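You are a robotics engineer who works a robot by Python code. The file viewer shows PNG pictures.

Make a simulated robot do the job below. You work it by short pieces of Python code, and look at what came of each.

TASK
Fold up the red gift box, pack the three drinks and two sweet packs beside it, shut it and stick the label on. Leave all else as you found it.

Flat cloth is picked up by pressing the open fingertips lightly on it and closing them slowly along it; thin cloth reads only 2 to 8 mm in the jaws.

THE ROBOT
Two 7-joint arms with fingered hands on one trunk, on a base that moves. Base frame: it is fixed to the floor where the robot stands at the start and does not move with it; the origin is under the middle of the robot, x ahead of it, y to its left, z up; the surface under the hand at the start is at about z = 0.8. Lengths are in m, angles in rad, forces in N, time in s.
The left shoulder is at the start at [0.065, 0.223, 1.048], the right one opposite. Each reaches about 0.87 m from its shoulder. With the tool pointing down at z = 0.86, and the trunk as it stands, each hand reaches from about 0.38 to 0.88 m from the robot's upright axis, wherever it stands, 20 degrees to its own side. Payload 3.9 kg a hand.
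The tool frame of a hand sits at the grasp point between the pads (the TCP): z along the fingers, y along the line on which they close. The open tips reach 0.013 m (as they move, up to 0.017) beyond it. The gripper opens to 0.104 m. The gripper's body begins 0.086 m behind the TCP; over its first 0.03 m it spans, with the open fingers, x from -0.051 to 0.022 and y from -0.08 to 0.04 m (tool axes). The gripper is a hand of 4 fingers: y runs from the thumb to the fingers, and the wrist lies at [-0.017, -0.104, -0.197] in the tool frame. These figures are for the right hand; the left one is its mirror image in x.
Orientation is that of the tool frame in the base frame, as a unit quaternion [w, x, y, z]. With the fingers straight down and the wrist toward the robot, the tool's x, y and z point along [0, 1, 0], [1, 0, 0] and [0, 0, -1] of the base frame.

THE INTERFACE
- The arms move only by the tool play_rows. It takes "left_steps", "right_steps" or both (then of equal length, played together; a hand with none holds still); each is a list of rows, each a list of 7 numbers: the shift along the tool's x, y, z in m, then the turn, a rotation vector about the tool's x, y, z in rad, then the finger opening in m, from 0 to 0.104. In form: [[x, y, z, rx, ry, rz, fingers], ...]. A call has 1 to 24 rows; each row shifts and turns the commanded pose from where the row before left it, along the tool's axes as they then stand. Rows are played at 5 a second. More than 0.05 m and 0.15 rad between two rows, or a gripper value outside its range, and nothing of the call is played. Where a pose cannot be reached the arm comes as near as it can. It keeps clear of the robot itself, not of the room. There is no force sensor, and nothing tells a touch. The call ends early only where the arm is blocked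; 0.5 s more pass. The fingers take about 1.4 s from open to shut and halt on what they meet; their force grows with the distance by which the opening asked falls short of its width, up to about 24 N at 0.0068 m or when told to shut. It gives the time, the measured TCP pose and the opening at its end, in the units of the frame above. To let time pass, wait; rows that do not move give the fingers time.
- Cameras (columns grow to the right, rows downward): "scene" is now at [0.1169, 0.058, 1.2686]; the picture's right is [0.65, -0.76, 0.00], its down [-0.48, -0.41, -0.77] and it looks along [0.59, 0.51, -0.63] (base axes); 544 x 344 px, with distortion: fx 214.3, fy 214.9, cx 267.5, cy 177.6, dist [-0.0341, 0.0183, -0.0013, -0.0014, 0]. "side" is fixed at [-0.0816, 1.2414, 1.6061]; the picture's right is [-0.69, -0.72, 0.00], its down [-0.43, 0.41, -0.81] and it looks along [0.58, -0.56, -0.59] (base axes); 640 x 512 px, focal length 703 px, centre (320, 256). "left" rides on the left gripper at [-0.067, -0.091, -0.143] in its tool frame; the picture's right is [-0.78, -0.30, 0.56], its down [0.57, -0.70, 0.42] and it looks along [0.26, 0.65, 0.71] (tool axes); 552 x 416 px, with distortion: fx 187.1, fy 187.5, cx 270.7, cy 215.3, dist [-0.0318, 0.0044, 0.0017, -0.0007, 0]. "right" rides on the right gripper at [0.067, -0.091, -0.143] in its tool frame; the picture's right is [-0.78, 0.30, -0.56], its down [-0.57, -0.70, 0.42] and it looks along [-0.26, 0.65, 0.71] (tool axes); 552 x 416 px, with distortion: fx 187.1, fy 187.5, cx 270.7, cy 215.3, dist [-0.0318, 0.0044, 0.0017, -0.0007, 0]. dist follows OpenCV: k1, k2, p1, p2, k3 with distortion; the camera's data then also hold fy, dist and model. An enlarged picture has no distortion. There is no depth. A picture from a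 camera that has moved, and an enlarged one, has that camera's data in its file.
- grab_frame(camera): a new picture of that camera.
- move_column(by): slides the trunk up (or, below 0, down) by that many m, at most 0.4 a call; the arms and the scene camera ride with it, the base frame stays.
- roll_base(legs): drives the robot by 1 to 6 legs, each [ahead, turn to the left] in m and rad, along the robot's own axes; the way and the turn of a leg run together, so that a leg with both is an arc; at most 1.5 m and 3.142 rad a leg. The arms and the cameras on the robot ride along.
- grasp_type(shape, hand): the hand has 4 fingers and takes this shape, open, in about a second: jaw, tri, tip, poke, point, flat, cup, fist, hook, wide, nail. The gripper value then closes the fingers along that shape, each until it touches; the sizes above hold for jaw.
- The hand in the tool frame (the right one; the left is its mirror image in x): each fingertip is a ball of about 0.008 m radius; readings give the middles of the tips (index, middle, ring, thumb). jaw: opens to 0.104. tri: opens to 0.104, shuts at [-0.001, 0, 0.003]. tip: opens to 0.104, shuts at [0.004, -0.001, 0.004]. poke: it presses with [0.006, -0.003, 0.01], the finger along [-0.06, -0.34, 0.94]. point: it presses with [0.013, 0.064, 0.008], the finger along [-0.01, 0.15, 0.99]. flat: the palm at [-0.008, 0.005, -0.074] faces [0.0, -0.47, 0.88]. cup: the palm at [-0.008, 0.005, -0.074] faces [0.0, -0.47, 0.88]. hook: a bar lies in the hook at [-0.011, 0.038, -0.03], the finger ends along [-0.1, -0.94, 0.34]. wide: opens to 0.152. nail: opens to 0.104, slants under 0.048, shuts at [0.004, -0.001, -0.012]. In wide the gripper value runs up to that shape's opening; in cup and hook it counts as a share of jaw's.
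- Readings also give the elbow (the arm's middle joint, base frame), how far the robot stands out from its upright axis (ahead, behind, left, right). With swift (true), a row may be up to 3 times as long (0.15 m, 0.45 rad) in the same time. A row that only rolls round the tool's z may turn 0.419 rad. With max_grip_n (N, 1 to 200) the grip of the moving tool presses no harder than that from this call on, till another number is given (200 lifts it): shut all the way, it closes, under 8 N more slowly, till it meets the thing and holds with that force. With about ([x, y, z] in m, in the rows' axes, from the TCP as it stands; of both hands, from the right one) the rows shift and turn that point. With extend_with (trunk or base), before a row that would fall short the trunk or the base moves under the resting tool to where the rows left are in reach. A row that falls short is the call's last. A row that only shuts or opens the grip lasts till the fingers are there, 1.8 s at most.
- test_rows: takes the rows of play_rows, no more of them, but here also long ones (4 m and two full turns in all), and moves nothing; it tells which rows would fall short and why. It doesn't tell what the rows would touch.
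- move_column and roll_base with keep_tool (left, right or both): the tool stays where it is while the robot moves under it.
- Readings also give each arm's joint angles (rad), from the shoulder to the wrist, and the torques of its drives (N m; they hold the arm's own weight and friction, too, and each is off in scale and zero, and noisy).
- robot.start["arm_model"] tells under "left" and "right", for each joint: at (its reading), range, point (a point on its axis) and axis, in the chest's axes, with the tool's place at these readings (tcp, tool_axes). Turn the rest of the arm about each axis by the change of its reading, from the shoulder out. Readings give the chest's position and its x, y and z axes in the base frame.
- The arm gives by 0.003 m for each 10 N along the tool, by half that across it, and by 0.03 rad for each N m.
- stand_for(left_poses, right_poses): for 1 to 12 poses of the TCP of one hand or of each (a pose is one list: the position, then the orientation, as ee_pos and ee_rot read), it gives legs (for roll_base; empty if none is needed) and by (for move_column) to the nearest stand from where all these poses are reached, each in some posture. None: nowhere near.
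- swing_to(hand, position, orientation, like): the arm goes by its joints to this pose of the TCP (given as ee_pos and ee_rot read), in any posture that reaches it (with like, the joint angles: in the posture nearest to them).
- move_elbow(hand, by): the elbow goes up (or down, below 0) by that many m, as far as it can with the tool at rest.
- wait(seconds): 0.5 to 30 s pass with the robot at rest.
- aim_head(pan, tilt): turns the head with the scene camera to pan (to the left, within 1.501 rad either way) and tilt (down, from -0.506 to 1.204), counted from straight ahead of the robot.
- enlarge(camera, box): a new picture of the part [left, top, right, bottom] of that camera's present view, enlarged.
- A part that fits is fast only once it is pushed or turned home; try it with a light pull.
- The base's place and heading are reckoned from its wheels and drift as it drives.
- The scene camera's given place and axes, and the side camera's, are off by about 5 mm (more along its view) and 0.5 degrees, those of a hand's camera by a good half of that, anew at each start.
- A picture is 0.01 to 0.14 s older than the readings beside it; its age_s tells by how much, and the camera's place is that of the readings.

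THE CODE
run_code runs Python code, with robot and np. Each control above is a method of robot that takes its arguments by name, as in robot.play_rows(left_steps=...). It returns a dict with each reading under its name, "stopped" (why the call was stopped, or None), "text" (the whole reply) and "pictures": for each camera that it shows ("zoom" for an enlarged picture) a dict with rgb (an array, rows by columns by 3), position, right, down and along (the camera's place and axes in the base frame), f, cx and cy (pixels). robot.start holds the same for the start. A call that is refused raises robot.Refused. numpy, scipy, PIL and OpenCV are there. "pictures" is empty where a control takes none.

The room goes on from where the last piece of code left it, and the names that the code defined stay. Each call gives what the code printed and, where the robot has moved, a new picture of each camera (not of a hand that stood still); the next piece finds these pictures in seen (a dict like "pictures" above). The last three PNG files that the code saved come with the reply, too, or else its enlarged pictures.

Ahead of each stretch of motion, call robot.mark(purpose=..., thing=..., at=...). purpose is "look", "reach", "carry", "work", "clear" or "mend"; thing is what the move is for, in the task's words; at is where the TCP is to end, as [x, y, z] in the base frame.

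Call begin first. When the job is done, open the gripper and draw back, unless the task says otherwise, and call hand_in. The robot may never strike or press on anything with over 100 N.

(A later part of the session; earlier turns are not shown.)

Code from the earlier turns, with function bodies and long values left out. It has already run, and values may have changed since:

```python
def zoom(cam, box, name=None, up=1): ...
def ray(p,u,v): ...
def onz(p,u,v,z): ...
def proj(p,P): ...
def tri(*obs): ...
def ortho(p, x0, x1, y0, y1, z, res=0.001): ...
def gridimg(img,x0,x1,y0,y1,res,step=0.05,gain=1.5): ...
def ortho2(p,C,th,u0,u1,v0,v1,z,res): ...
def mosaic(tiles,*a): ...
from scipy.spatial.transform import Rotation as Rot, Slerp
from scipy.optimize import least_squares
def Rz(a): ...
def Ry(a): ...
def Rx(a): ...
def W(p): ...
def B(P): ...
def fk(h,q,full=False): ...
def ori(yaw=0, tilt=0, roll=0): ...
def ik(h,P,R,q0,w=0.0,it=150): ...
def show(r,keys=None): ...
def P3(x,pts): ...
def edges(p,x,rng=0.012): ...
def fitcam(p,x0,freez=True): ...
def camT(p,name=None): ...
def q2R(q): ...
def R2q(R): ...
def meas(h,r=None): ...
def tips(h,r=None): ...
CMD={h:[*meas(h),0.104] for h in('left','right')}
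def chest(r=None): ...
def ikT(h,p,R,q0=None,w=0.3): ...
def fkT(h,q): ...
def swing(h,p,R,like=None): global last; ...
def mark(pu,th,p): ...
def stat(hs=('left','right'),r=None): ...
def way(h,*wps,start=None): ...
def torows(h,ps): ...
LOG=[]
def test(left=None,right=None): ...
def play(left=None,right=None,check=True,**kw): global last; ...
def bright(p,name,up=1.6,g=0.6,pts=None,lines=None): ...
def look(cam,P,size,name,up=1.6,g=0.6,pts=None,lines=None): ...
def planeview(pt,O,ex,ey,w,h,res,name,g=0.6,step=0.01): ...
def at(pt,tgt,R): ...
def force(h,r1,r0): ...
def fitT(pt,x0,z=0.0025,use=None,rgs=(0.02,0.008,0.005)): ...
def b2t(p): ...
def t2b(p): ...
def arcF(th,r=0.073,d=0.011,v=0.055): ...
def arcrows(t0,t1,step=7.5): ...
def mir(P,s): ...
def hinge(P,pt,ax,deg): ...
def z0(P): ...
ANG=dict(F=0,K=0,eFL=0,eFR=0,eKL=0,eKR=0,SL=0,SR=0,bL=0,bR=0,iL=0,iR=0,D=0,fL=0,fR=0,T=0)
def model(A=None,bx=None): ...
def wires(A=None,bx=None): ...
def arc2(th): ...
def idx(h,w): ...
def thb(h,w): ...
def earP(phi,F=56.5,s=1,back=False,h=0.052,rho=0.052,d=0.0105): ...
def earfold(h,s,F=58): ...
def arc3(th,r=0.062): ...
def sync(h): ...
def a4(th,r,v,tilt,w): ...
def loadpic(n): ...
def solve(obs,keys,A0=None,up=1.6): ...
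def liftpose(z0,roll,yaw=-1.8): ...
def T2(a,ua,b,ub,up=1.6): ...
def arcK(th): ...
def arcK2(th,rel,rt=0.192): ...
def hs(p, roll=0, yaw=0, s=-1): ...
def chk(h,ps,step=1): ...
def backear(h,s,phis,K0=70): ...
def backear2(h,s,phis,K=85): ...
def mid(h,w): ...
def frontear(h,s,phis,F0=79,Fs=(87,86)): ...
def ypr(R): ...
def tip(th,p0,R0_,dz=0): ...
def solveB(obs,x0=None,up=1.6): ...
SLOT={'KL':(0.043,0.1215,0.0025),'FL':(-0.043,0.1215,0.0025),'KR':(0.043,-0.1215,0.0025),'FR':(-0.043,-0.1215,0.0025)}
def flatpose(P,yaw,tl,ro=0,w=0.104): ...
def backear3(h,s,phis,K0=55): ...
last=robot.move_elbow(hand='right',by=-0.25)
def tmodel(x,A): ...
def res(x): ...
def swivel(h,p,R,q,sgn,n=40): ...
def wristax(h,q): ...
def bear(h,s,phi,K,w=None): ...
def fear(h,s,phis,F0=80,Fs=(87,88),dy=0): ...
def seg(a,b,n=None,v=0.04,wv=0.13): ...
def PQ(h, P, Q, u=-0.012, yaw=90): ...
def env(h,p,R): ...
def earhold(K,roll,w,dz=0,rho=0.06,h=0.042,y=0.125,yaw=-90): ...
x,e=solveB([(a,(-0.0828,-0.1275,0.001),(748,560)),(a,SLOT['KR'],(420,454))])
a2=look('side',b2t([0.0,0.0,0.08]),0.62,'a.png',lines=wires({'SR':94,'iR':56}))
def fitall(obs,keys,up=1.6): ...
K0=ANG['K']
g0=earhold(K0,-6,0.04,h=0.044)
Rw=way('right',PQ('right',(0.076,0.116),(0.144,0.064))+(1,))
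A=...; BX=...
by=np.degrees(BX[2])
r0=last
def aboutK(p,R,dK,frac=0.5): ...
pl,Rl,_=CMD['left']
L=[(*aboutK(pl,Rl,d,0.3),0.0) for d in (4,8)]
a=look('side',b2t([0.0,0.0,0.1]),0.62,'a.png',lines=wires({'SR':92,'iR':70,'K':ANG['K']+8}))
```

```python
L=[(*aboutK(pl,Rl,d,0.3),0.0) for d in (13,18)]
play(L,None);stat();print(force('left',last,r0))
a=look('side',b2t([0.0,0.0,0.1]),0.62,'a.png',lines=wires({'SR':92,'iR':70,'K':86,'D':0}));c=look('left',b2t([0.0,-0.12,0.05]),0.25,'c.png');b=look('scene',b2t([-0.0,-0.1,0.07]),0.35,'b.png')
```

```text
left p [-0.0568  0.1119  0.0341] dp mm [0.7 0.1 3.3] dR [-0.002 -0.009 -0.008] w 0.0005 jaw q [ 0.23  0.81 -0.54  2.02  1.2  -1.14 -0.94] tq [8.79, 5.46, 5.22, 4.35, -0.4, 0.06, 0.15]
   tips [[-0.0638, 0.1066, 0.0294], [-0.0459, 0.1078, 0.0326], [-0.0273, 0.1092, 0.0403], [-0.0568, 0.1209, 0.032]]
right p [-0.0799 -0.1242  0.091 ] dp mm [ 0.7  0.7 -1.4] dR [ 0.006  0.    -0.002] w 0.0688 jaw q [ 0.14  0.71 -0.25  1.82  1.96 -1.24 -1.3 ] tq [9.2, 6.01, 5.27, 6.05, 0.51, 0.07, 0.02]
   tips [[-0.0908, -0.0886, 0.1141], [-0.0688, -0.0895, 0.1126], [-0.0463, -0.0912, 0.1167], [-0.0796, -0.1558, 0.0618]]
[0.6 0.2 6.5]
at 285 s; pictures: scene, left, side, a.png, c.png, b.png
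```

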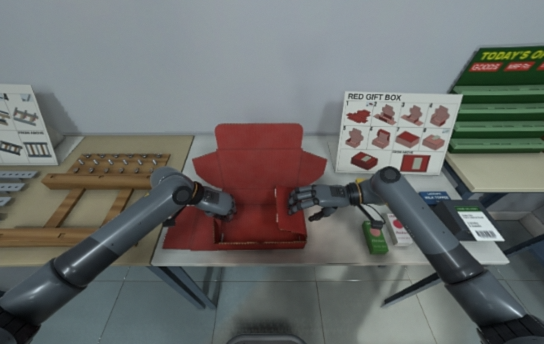

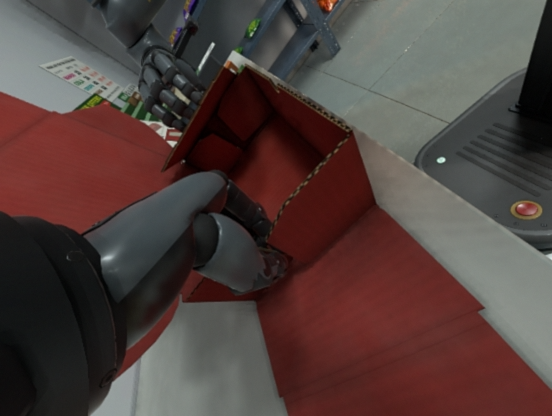

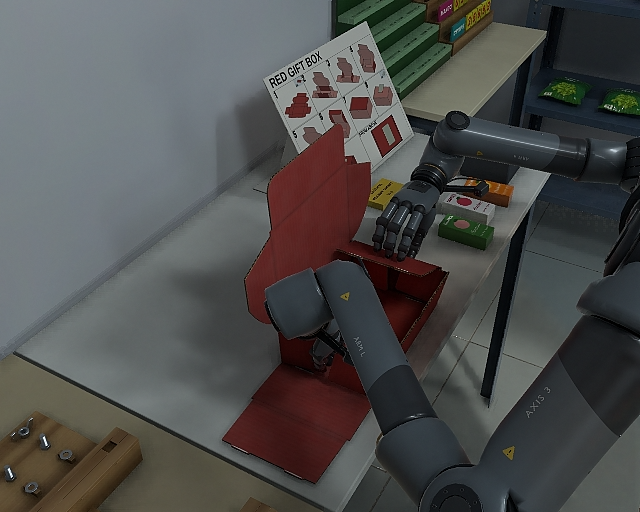

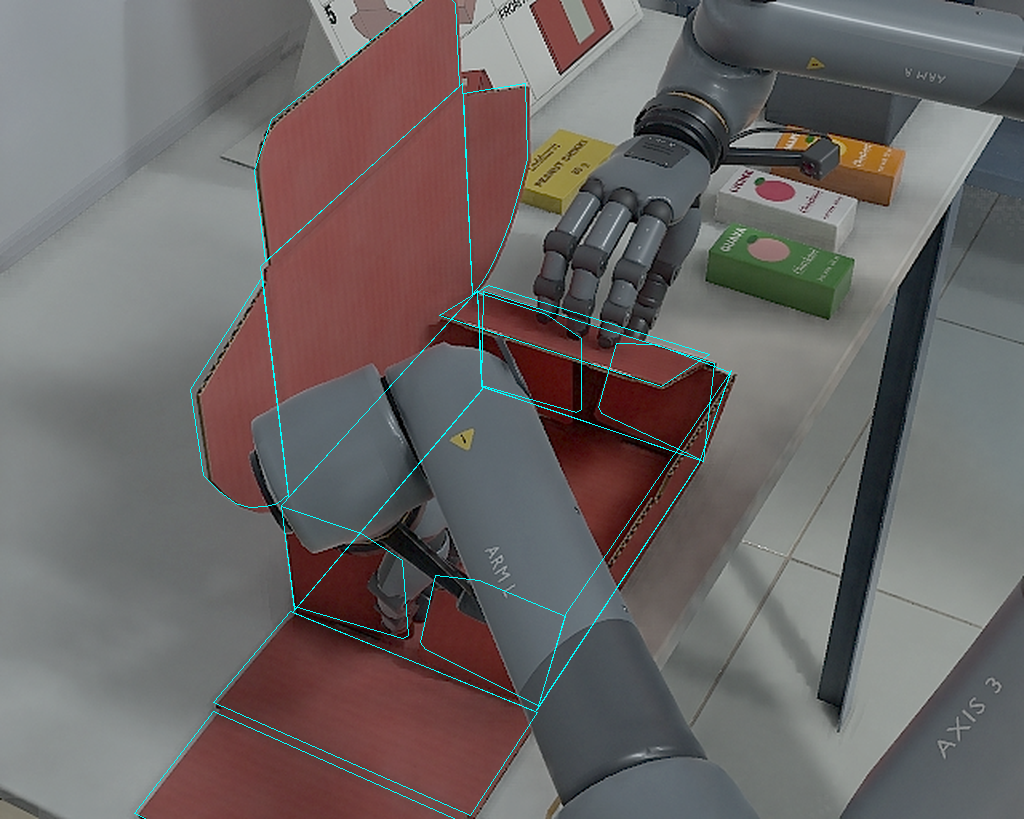

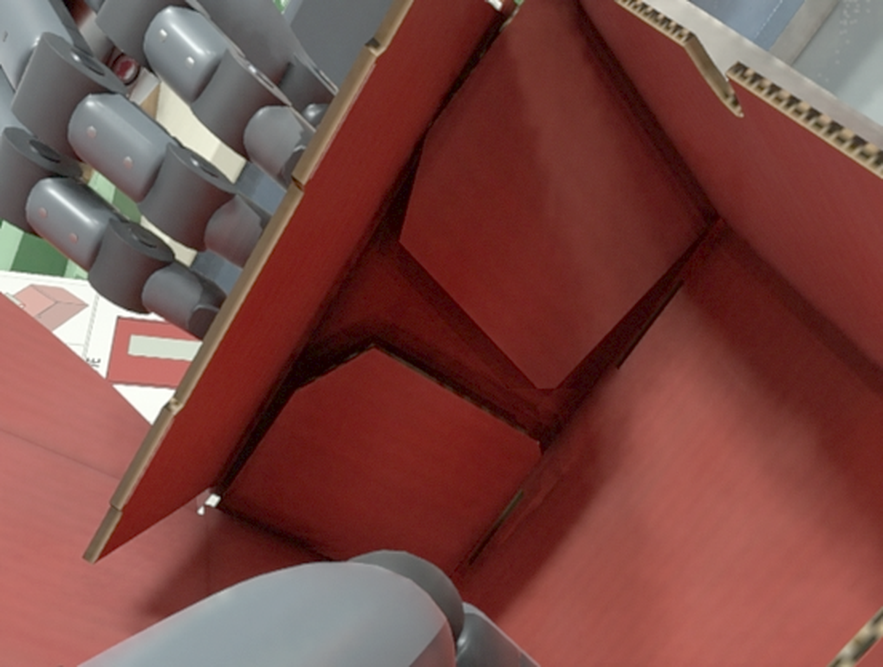

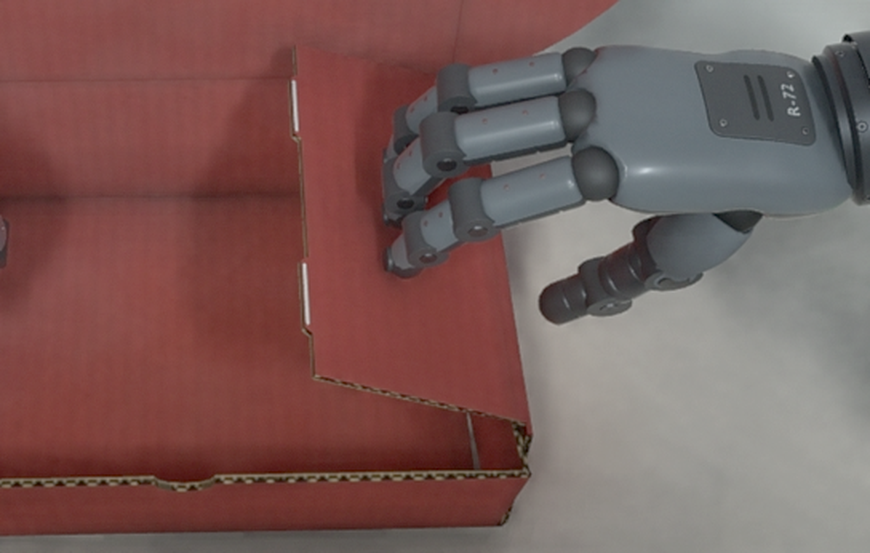

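```python
ANG.update(K=86,D=0)
RO2=[((0.075,0.105),(0.142,0.06)),((0.072,0.092),(0.139,0.056)),((0.073,0.077),(0.1385,0.052)),((0.078,0.063),(0.1385,0.048))]
Rw=way('right',*[PQ('right',*x)+(1,) for x in RO2])
mark('work','red gift box: roll the right wall over the ears',Rw[-1][0])
play(None,Rw);stat();print(np.round([t2b(t) for t in tips('right')],4))
a=look('side',b2t([0.0,-0.08,0.06]),0.35,'a.png');c=look('left',b2t([0.0,-0.12,0.05]),0.25,'c.png');b=look('scene',b2t([-0.0,-0.1,0.07]),0.35,'b.png')
```

```text
left p [-0.0581  0.1116  0.0322] dp mm [-0.6 -0.2  1.4] dR [-0.002 -0.005 -0.004] w 0.0003 jaw q [ 0.23  0.81 -0.54  2.01  1.2  -1.14 -0.94] tq [9.36, 4.78, 5.34, 5.27, -0.09, 0.1, 0.17]
   tips [[-0.0647, 0.1062, 0.0268], [-0.0467, 0.1088, 0.0315], [-0.0299, 0.1102, 0.0385], [-0.0581, 0.1206, 0.0301]]
right p [-0.0771 -0.1112  0.0647] dp mm [1.2 3.  6.3] dR [ 0.01  -0.004  0.   ] w 0.0394 jaw q [ 0.28  0.79 -0.5   1.95  1.56 -1.16 -0.97] tq [5.51, 7.09, 3.33, 1.23, -1.43, -0.87, -0.15]
   tips [[-0.0863, -0.0844, 0.0667], [-0.067, -0.0829, 0.0693], [-0.0451, -0.0854, 0.0705], [-0.0761, -0.1343, 0.0564]]
[[-0.0197 -0.0791  0.0667]
 [-0.0004 -0.0778  0.0693]
 [ 0.0215 -0.0805  0.0705]
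 [-0.0101 -0.1291  0.0564]]
at 286 s; pictures: scene, right, side, a.png, c.png, b.png
```

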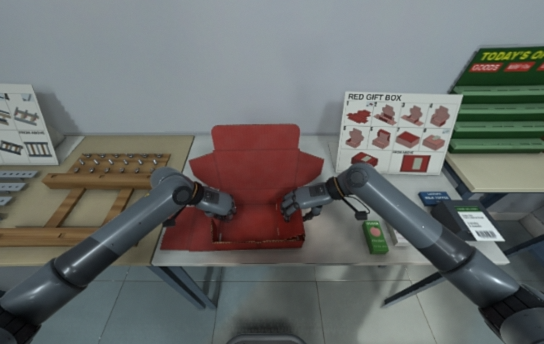

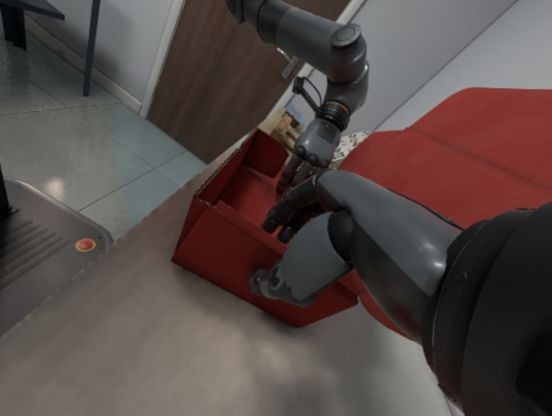

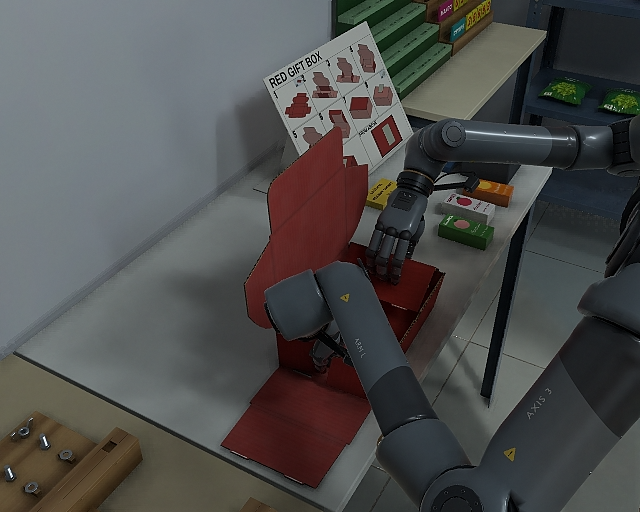

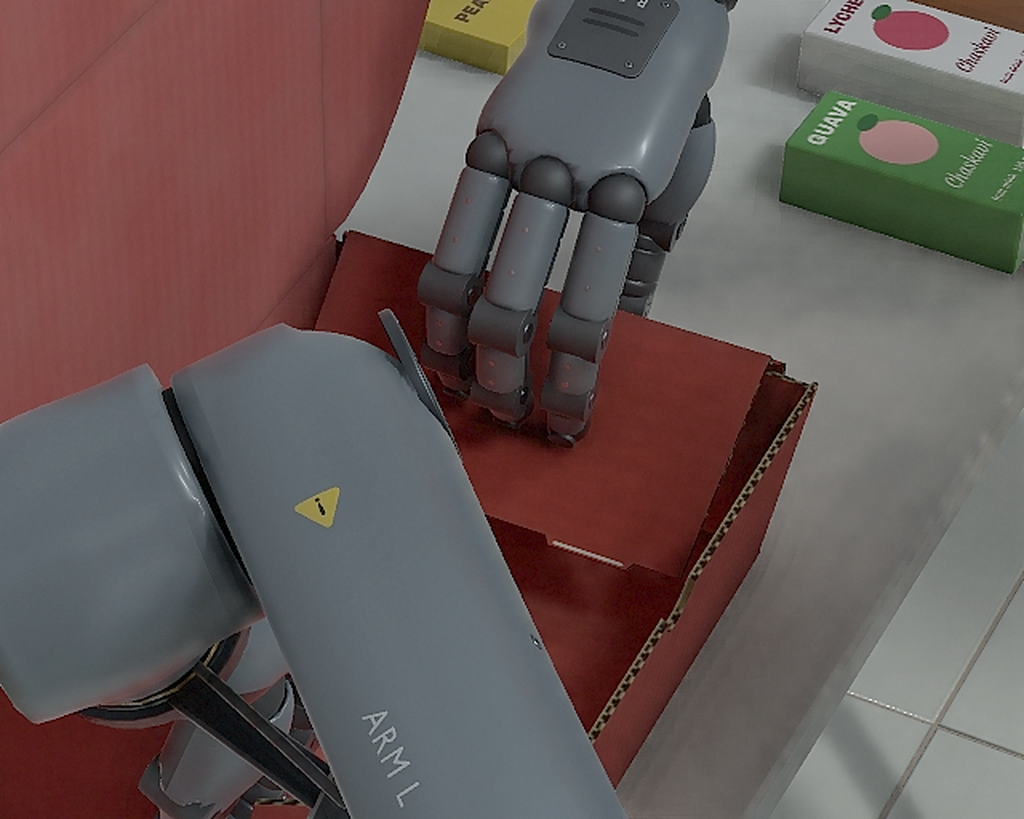

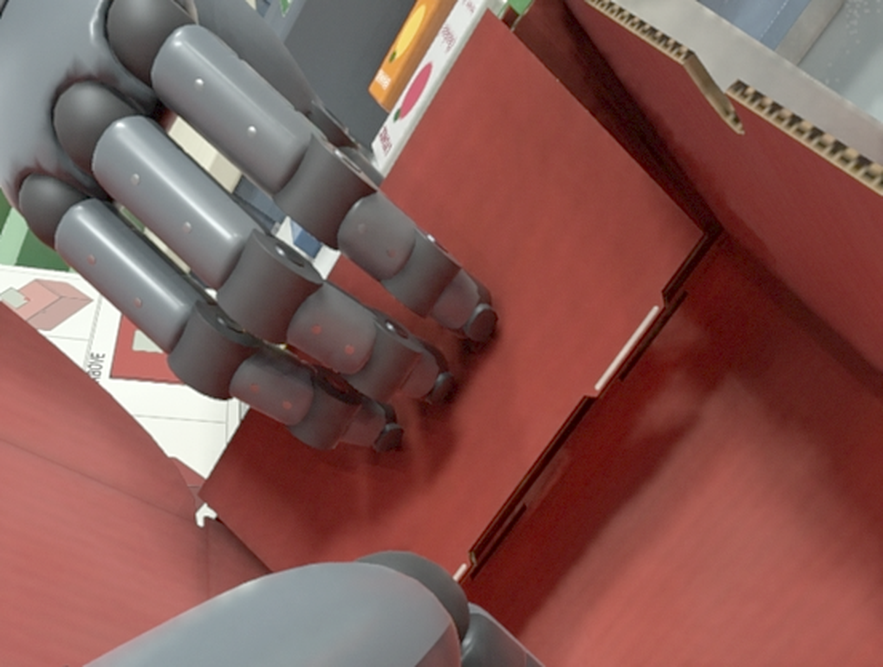

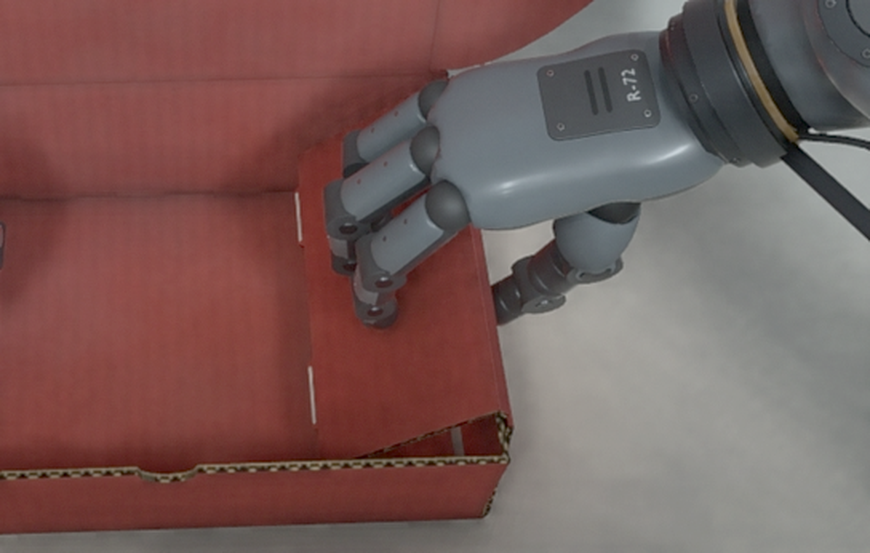

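```python
a2=look('side',b2t([0.0,0.05,0.05]),0.62,'a.png',lines=wires({'SR':90,'bR':65,'iR':65}))
ANG.update(SR=90,bR=65,iR=65)
BXn,A=fitall([(a,(-0.0828,-0.1275,0.001),0,(761,550)),(a,'innerR',0,(770,356)),(a,'innerR',1,(686,577)),(a,'innerR',3,(346,232))],['iR'])
```

```text
[-0.0694  0.0018  0.047 ] {'iR': 65.6} [ 1.3 -3.4  0.7  0.2 -2.2  1.9  0.4  1.4]
at 286 s; pictures: a.png
```

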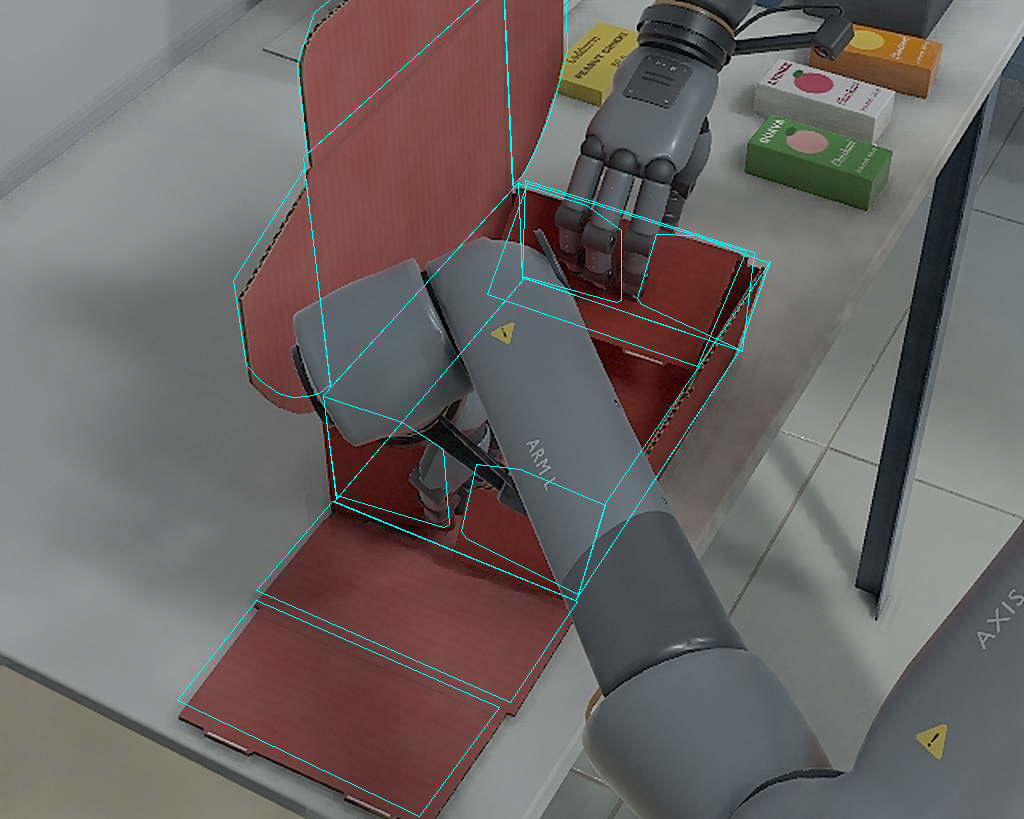

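```python
BX=[-0.069,0.002,0.038];by=np.degrees(BX[2])
RO3=[((0.088,0.056),(0.138,0.048)),((0.096,0.047),(0.138,0.043)),((0.104,0.042),(0.138,0.041)),((0.1115,0.04),(0.138,0.04))]
Rw=way('right',*[PQ('right',*x)+(1,) for x in RO3])
Rw+=[(Rw[-1][0],Rw[-1][1],0.0)]*2
mark('work','red gift box: press the right inner wall out against the ears',Rw[-1][0])
r=play(None,Rw);stat();print(np.round([t2b(t) for t in tips('right')],4));print([(k,r[k]) for k in r if k not in LOG[-2]])
a=look('side',b2t([0.0,-0.08,0.06]),0.35,'a.png');c=look('left',b2t([0.0,-0.12,0.04]),0.22,'c.png');b=look('scene',b2t([-0.0,-0.1,0.05]),0.3,'b.png')
```

```text
left p [-0.0596  0.1137  0.0333] dp mm [-2.   1.9  2.5] dR [-0.001 -0.005 -0.009] w 0.0003 jaw q [ 0.23  0.81 -0.54  2.01  1.2  -1.14 -0.94] tq [10.11, 5.71, 6.49, 4.8, -0.46, 0.21, 0.09]
   tips [[-0.0663, 0.1091, 0.0294], [-0.0482, 0.1109, 0.0326], [-0.0294, 0.1115, 0.0386], [-0.0595, 0.1227, 0.0312]]
right p [-0.0759 -0.1141  0.0571] dp mm [ 0.4  9.  14.1] dR [ 0.036 -0.017  0.002] w 0.0426 jaw q [ 0.38  0.81 -0.62  1.98  1.36 -1.22 -0.82] tq [0.2, 12.01, -0.11, -3.93, -2.72, -3.06, -0.26]
   tips [[-0.0862, -0.086, 0.0538], [-0.0661, -0.0819, 0.0551], [-0.045, -0.0861, 0.0573], [-0.0747, -0.1417, 0.0531]]
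[[-0.0206 -0.0873  0.0538]
 [-0.0003 -0.084   0.0551]
 [ 0.0207 -0.0889  0.0573]
 [-0.0111 -0.1434  0.0531]]
[]
at 288 s; pictures: scene, right, side, a.png, c.png, b.png
```

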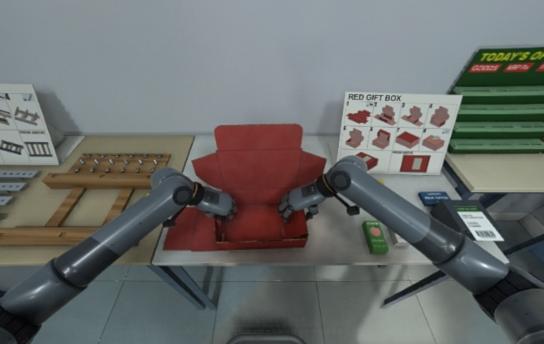

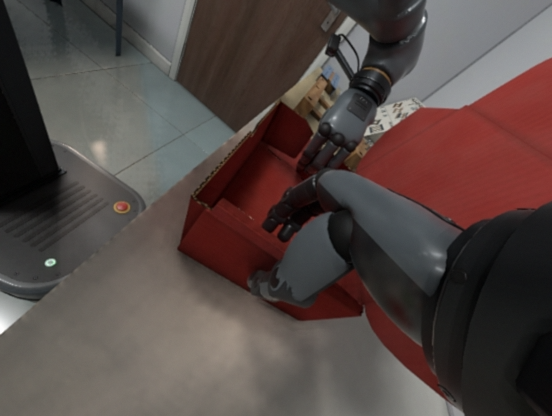

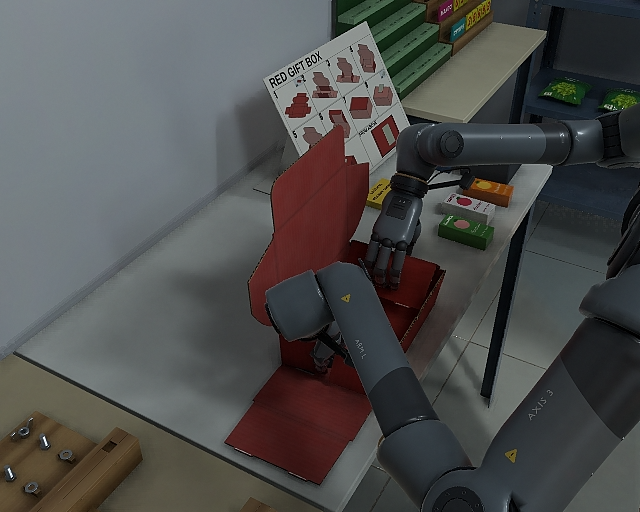

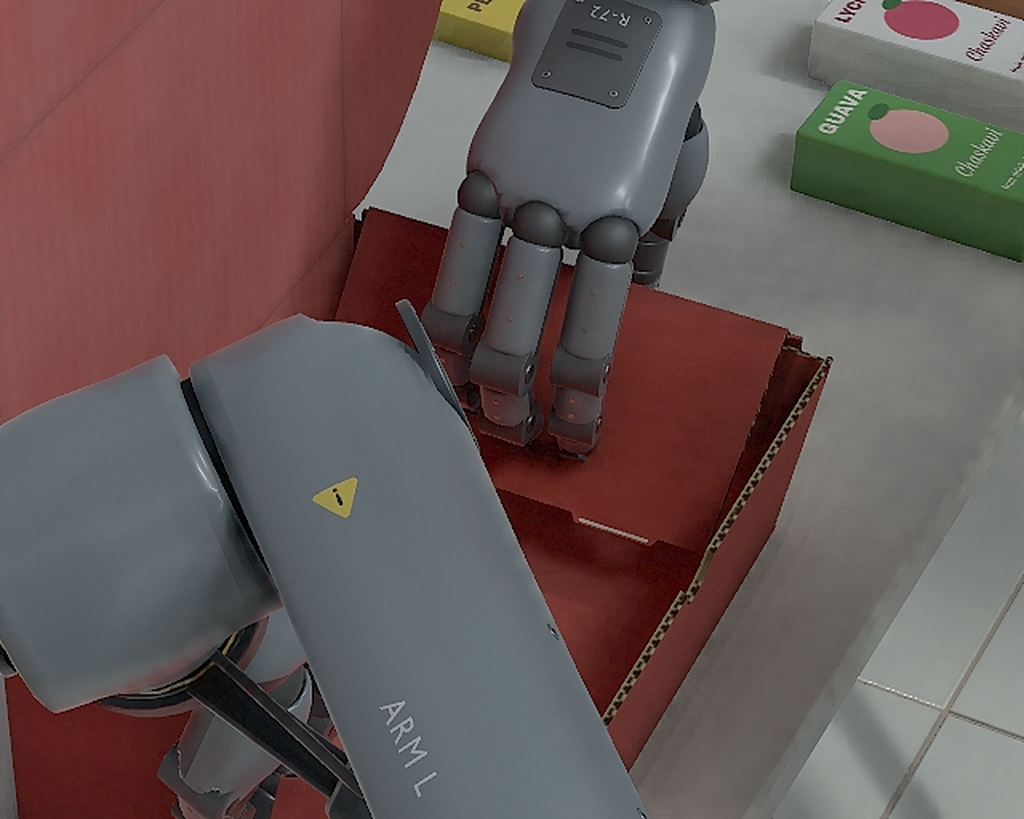

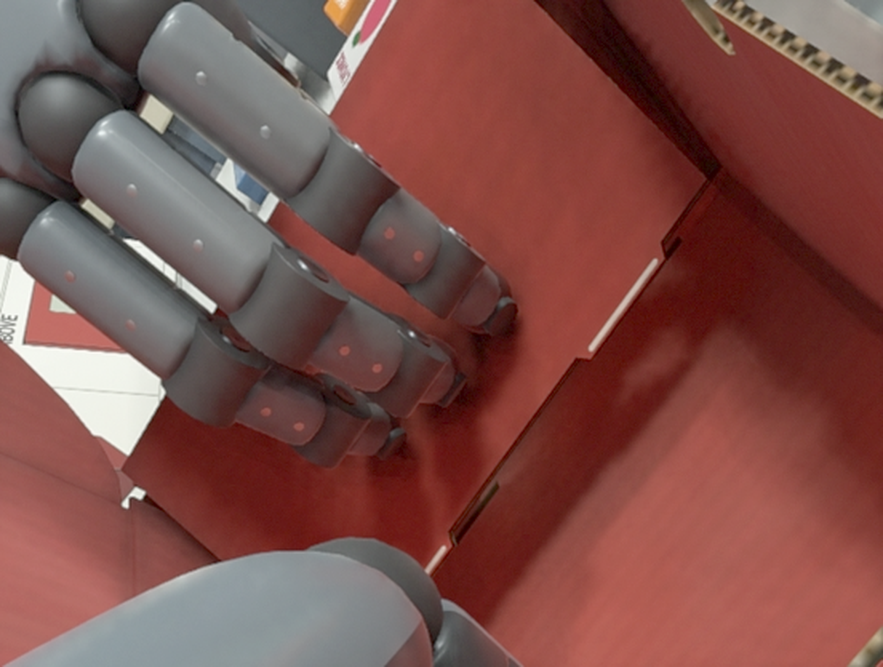

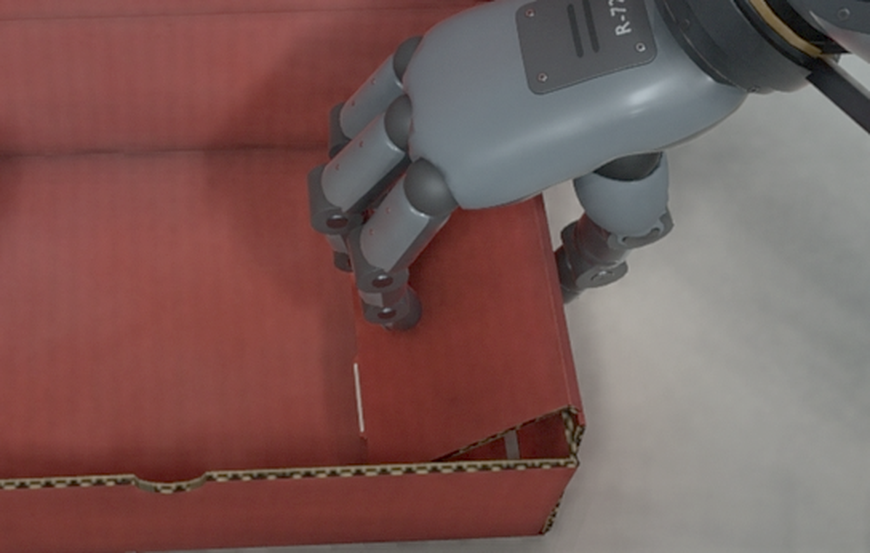

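```python
b=look('scene',b2t([-0.07,-0.115,0.06]),0.12,'b.png',g=0.45);c=look('right',b2t([-0.075,-0.12,0.075]),0.1,'c.png',g=0.45);a=look('side',b2t([-0.07,-0.11,0.06]),0.12,'a.png',g=0.4)
```

```text
at 288 s; pictures: b.png, c.png, a.png
```

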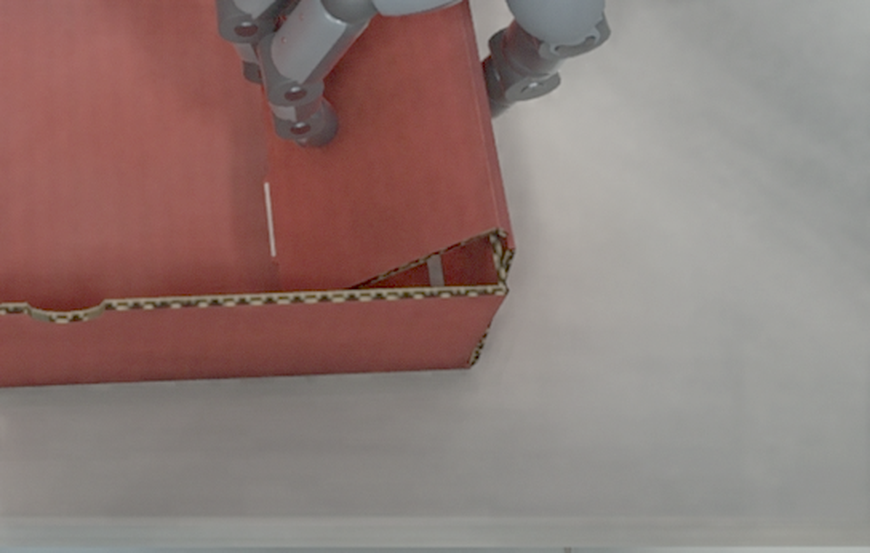

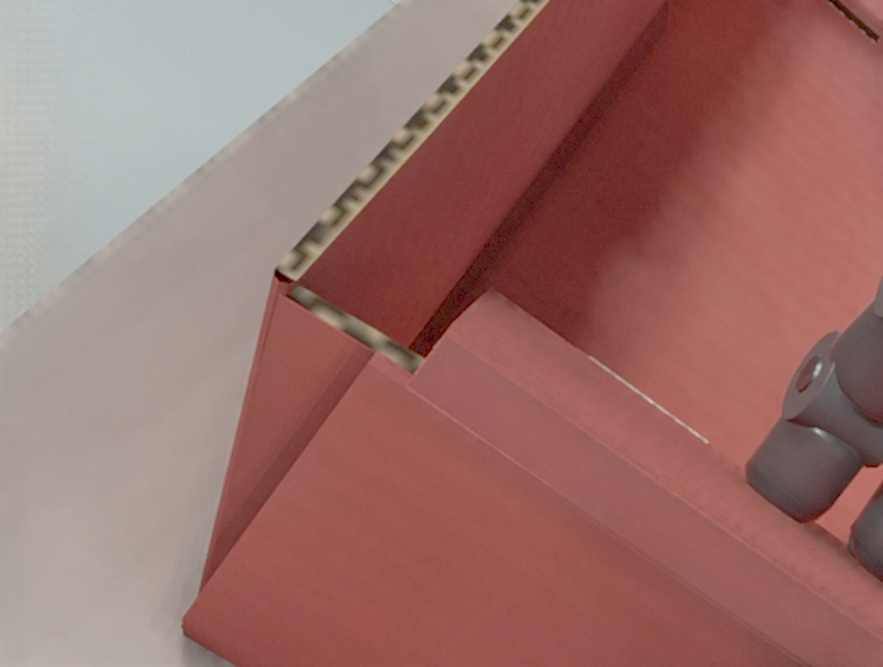

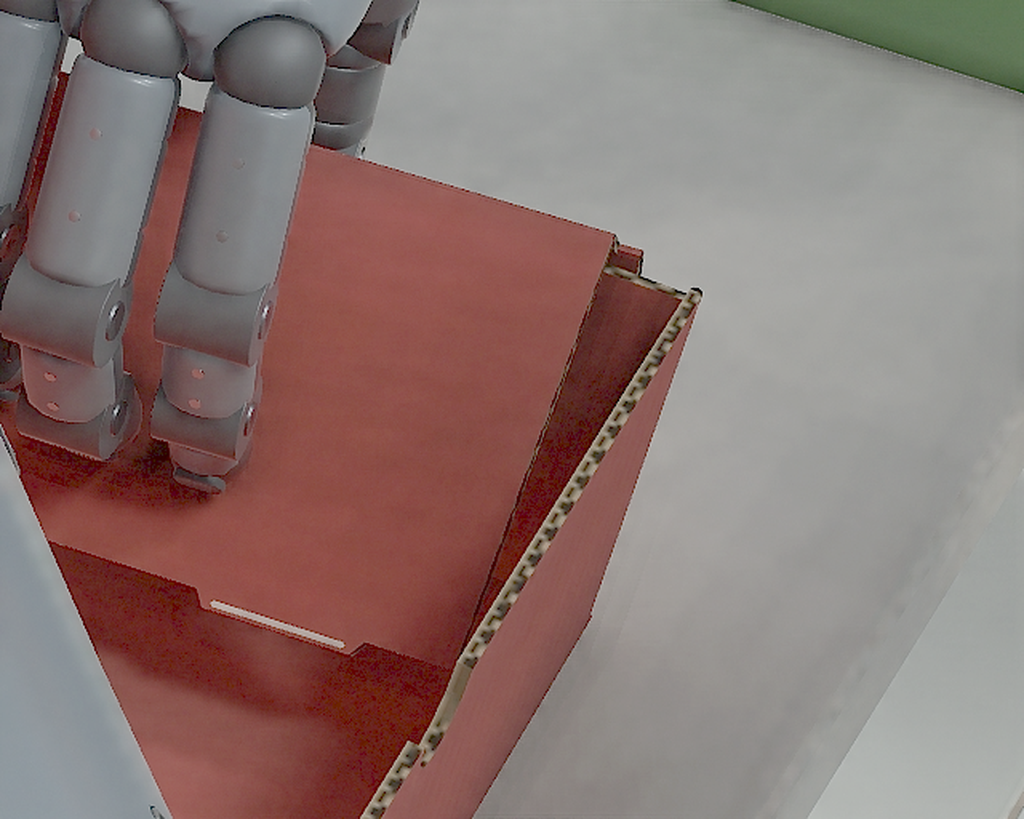

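```python
a=look('side',b2t([0.0,0.03,0.1]),0.62,'a.png',lines=wires({'SR':90,'bR':35,'iR':103,'K':86}));c=look('left',b2t([0.06,-0.11,0.04]),0.1,'c.png',g=0.4);b=look('right',b2t([0.08,-0.125,0.03]),0.12,'b.png',g=0.4)
```

```text
at 288 s; pictures: a.png, c.png, b.png
```

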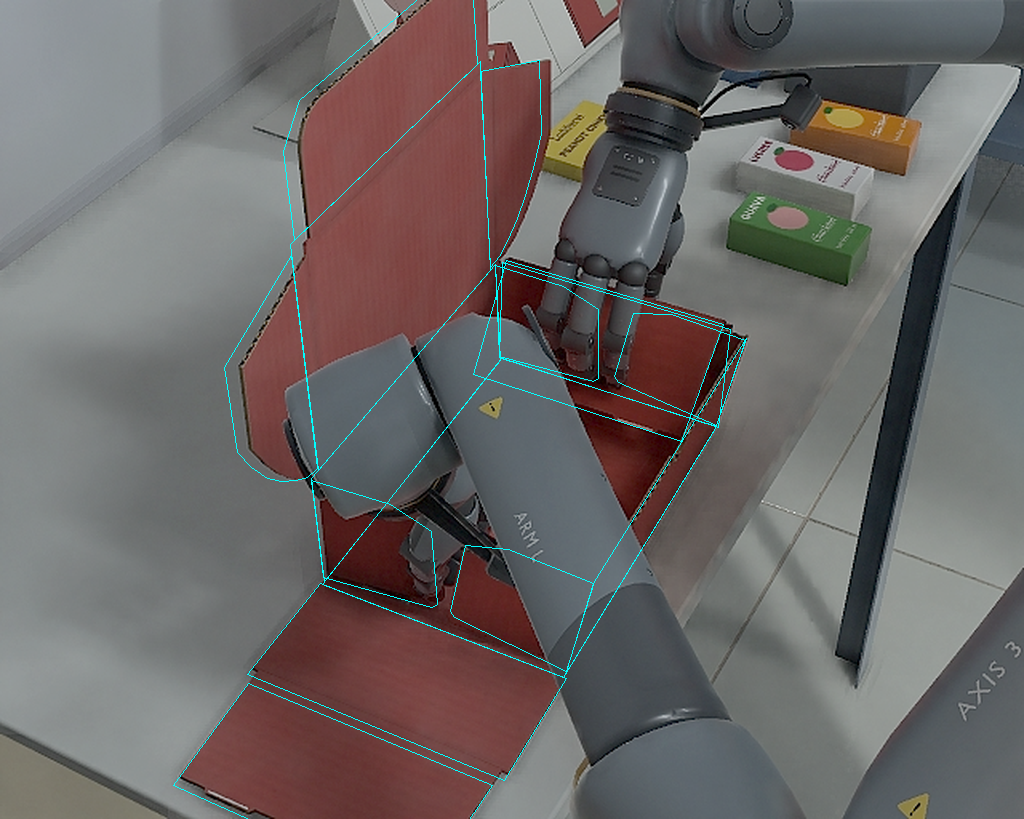

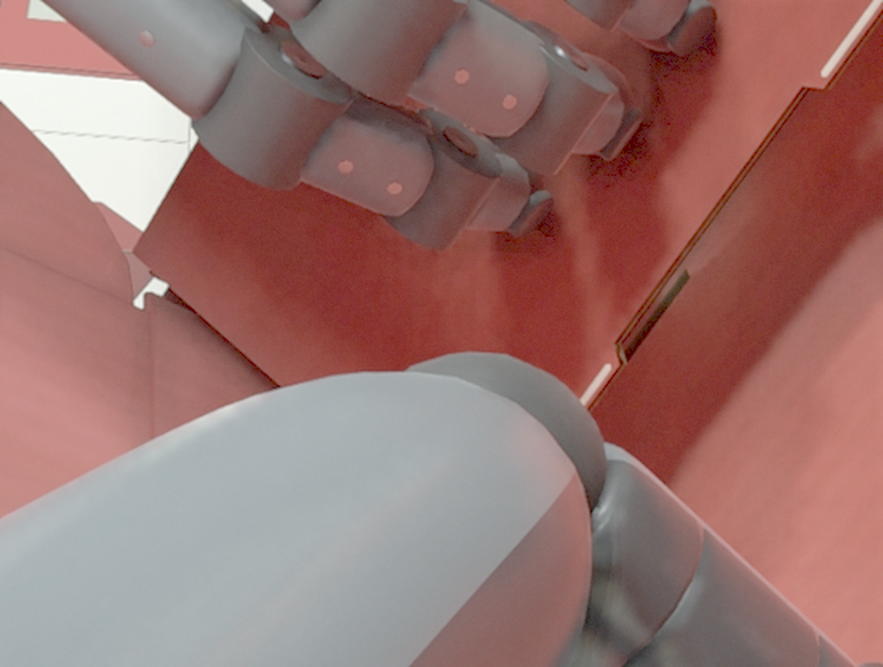

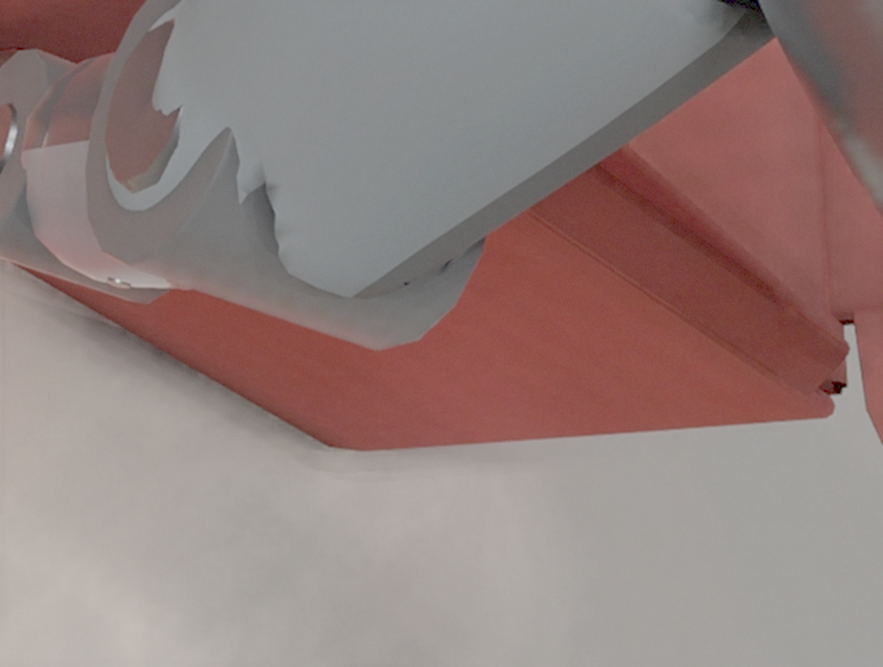

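```python
BX=[-0.068,-0.001,0.038];by=np.degrees(BX[2])
Rw=way('right',PQ('right',(0.086,0.056),(0.142,0.052))+(1,),PQ('right',(0.076,0.072),(0.141,0.054))+(1,),PQ('right',(0.072,0.09),(0.141,0.058))+(1,),PQ('right',(0.073,0.102),(0.141,0.06))+(1,))
mark('mend','red gift box: ease the right inner wall back',Rw[-1][0])
play(None,Rw);stat();print(np.round([t2b(t) for t in tips('right')],4))
c=look('left',b2t([0.0,-0.12,0.05]),0.2,'c.png',g=0.4);a=look('side',b2t([-0.05,-0.11,0.06]),0.12,'a.png',g=0.4);b=look('right',b2t([-0.075,-0.12,0.075]),0.1,'b.png',g=0.45)
```

```text
left p [-0.0563  0.1138  0.032 ] dp mm [1.2 2.  1.2] dR [-0.001 -0.001 -0.007] w 0.0004 jaw q [ 0.23  0.81 -0.54  2.01  1.2  -1.14 -0.94] tq [11.09, 4.27, 5.85, 5.32, -0.15, 0.43, 0.04]
   tips [[-0.0625, 0.1079, 0.0283], [-0.0449, 0.111, 0.0313], [-0.0279, 0.1129, 0.0388], [-0.0562, 0.1228, 0.0299]]
right p [-0.0743 -0.1103  0.0817] dp mm [ 1.6 -0.4 -1.9] dR [ 0.003 -0.    -0.002] w 0.0528 jaw q [ 0.22  0.73 -0.35  1.83  1.87 -1.2  -1.24] tq [10.88, 5.28, 6.28, 6.13, 0.75, 0.37, -0.01]
   tips [[-0.0851, -0.0808, 0.0957], [-0.0642, -0.078, 0.097], [-0.0431, -0.0826, 0.0969], [-0.0735, -0.1393, 0.0601]]
[[-0.0201 -0.0791  0.0957]
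 [ 0.0009 -0.0771  0.097 ]
 [ 0.0218 -0.0825  0.0969]
 [-0.0108 -0.1379  0.0601]]
at 290 s; pictures: scene, right, side, c.png, a.png, b.png
```

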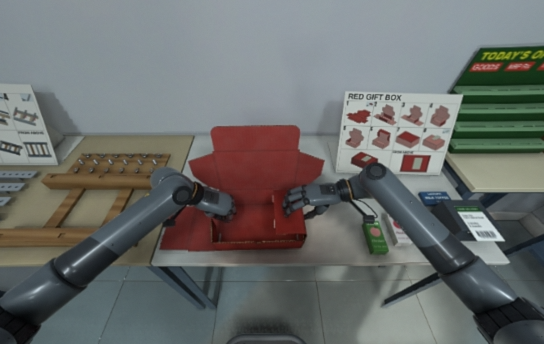

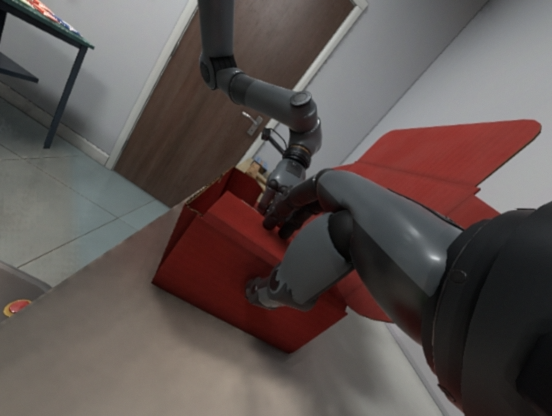

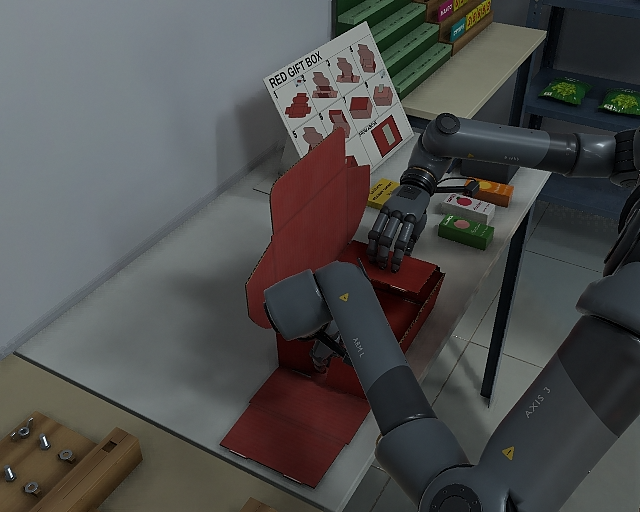

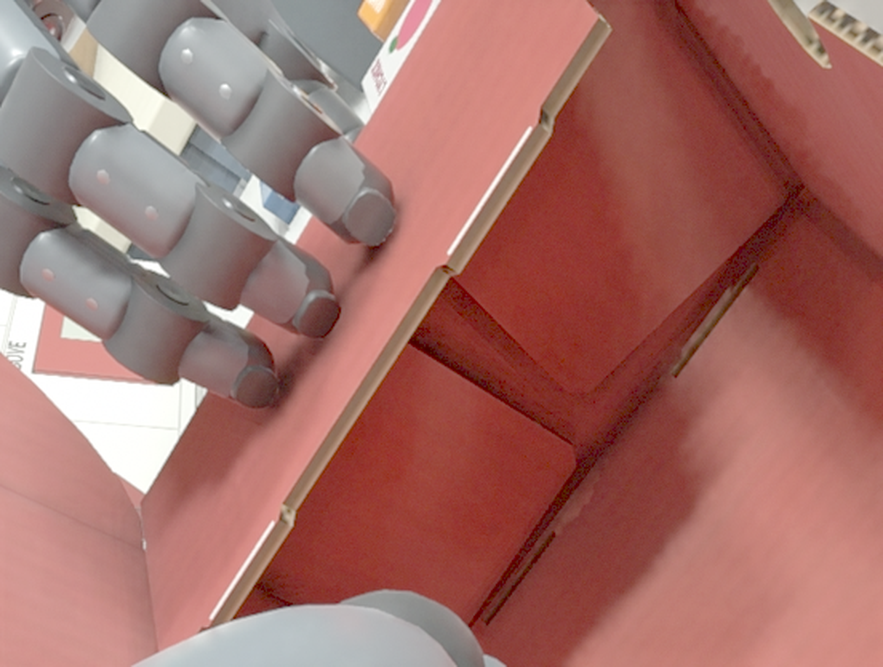

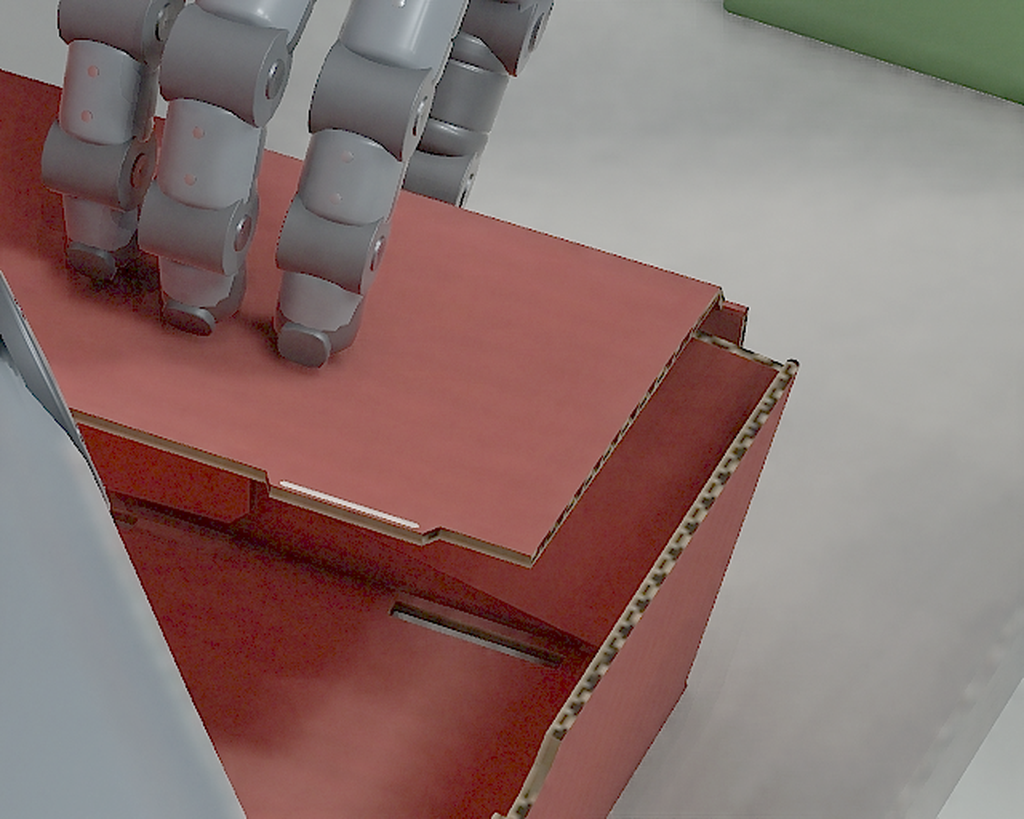

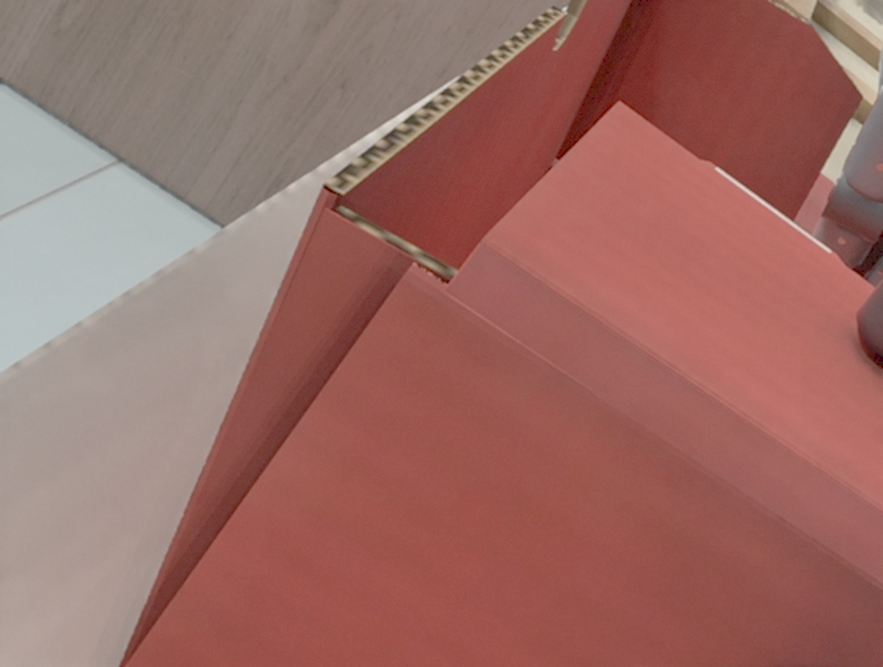

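```python
for bb in (0,20,40,60,80,100):
    M=model({'SR':89,'bR':bb,'iR':95-bb})
    print(bb,((proj(a,M['innerR'][0])-proj(a,M['outerR'][1]))[0]*1.6).round(1),((proj(b,M['innerR'][0])-proj(b,M['outerR'][1]))[0]*1.6).round(1))
print(proj(a,M['outerR'][1])*1.6,proj(b,M['outerR'][1])*1.6)
# ears
for k,uv in (('earKR',(576,450)),('earFR',(580,392))):
    for ph in (85,90,95,100):
        M=model({'K':88,'F':81,'eKR':ph,'eFR':ph});print(k,ph,(proj(c,M[k][4:6])*1.6).round().tolist())
print('slotK',(proj(c,[b2t([0.028,-0.1215,0.0025]),b2t([0.058,-0.1215,0.0025])])*1.6).round().tolist())
```

```text
0 [-17.9 -33.8] [ 61.3 -18.8]
20 [-22.1 -26.1] [ 64.9 -23.2]
40 [-26.2 -16. ] [ 64.5 -22.3]
60 [-29.8  -4.8] [ 60.4 -16.4]
80 [-32.3   6.3] [53.  -6.2]
100 [-33.5  15.8] [43.2  7.1]
[[743.9096 297.3172]] [[411.0896 263.9424]]
earKR 85 [[558.0, 431.0], [561.0, 450.0]]
earKR 90 [[564.0, 441.0], [567.0, 459.0]]
earKR 95 [[569.0, 453.0], [571.0, 470.0]]
earKR 100 [[573.0, 467.0], [575.0, 483.0]]
earFR 85 [[558.0, 375.0], [577.0, 375.0]]
earFR 90 [[562.0, 386.0], [582.0, 385.0]]
earFR 95 [[569.0, 396.0], [588.0, 394.0]]
earFR 100 [[577.0, 404.0], [596.0, 402.0]]
slotK [[541.0, 528.0], [480.0, 609.0]]
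at 290 s; pictures: none, as the robot has not moved
```

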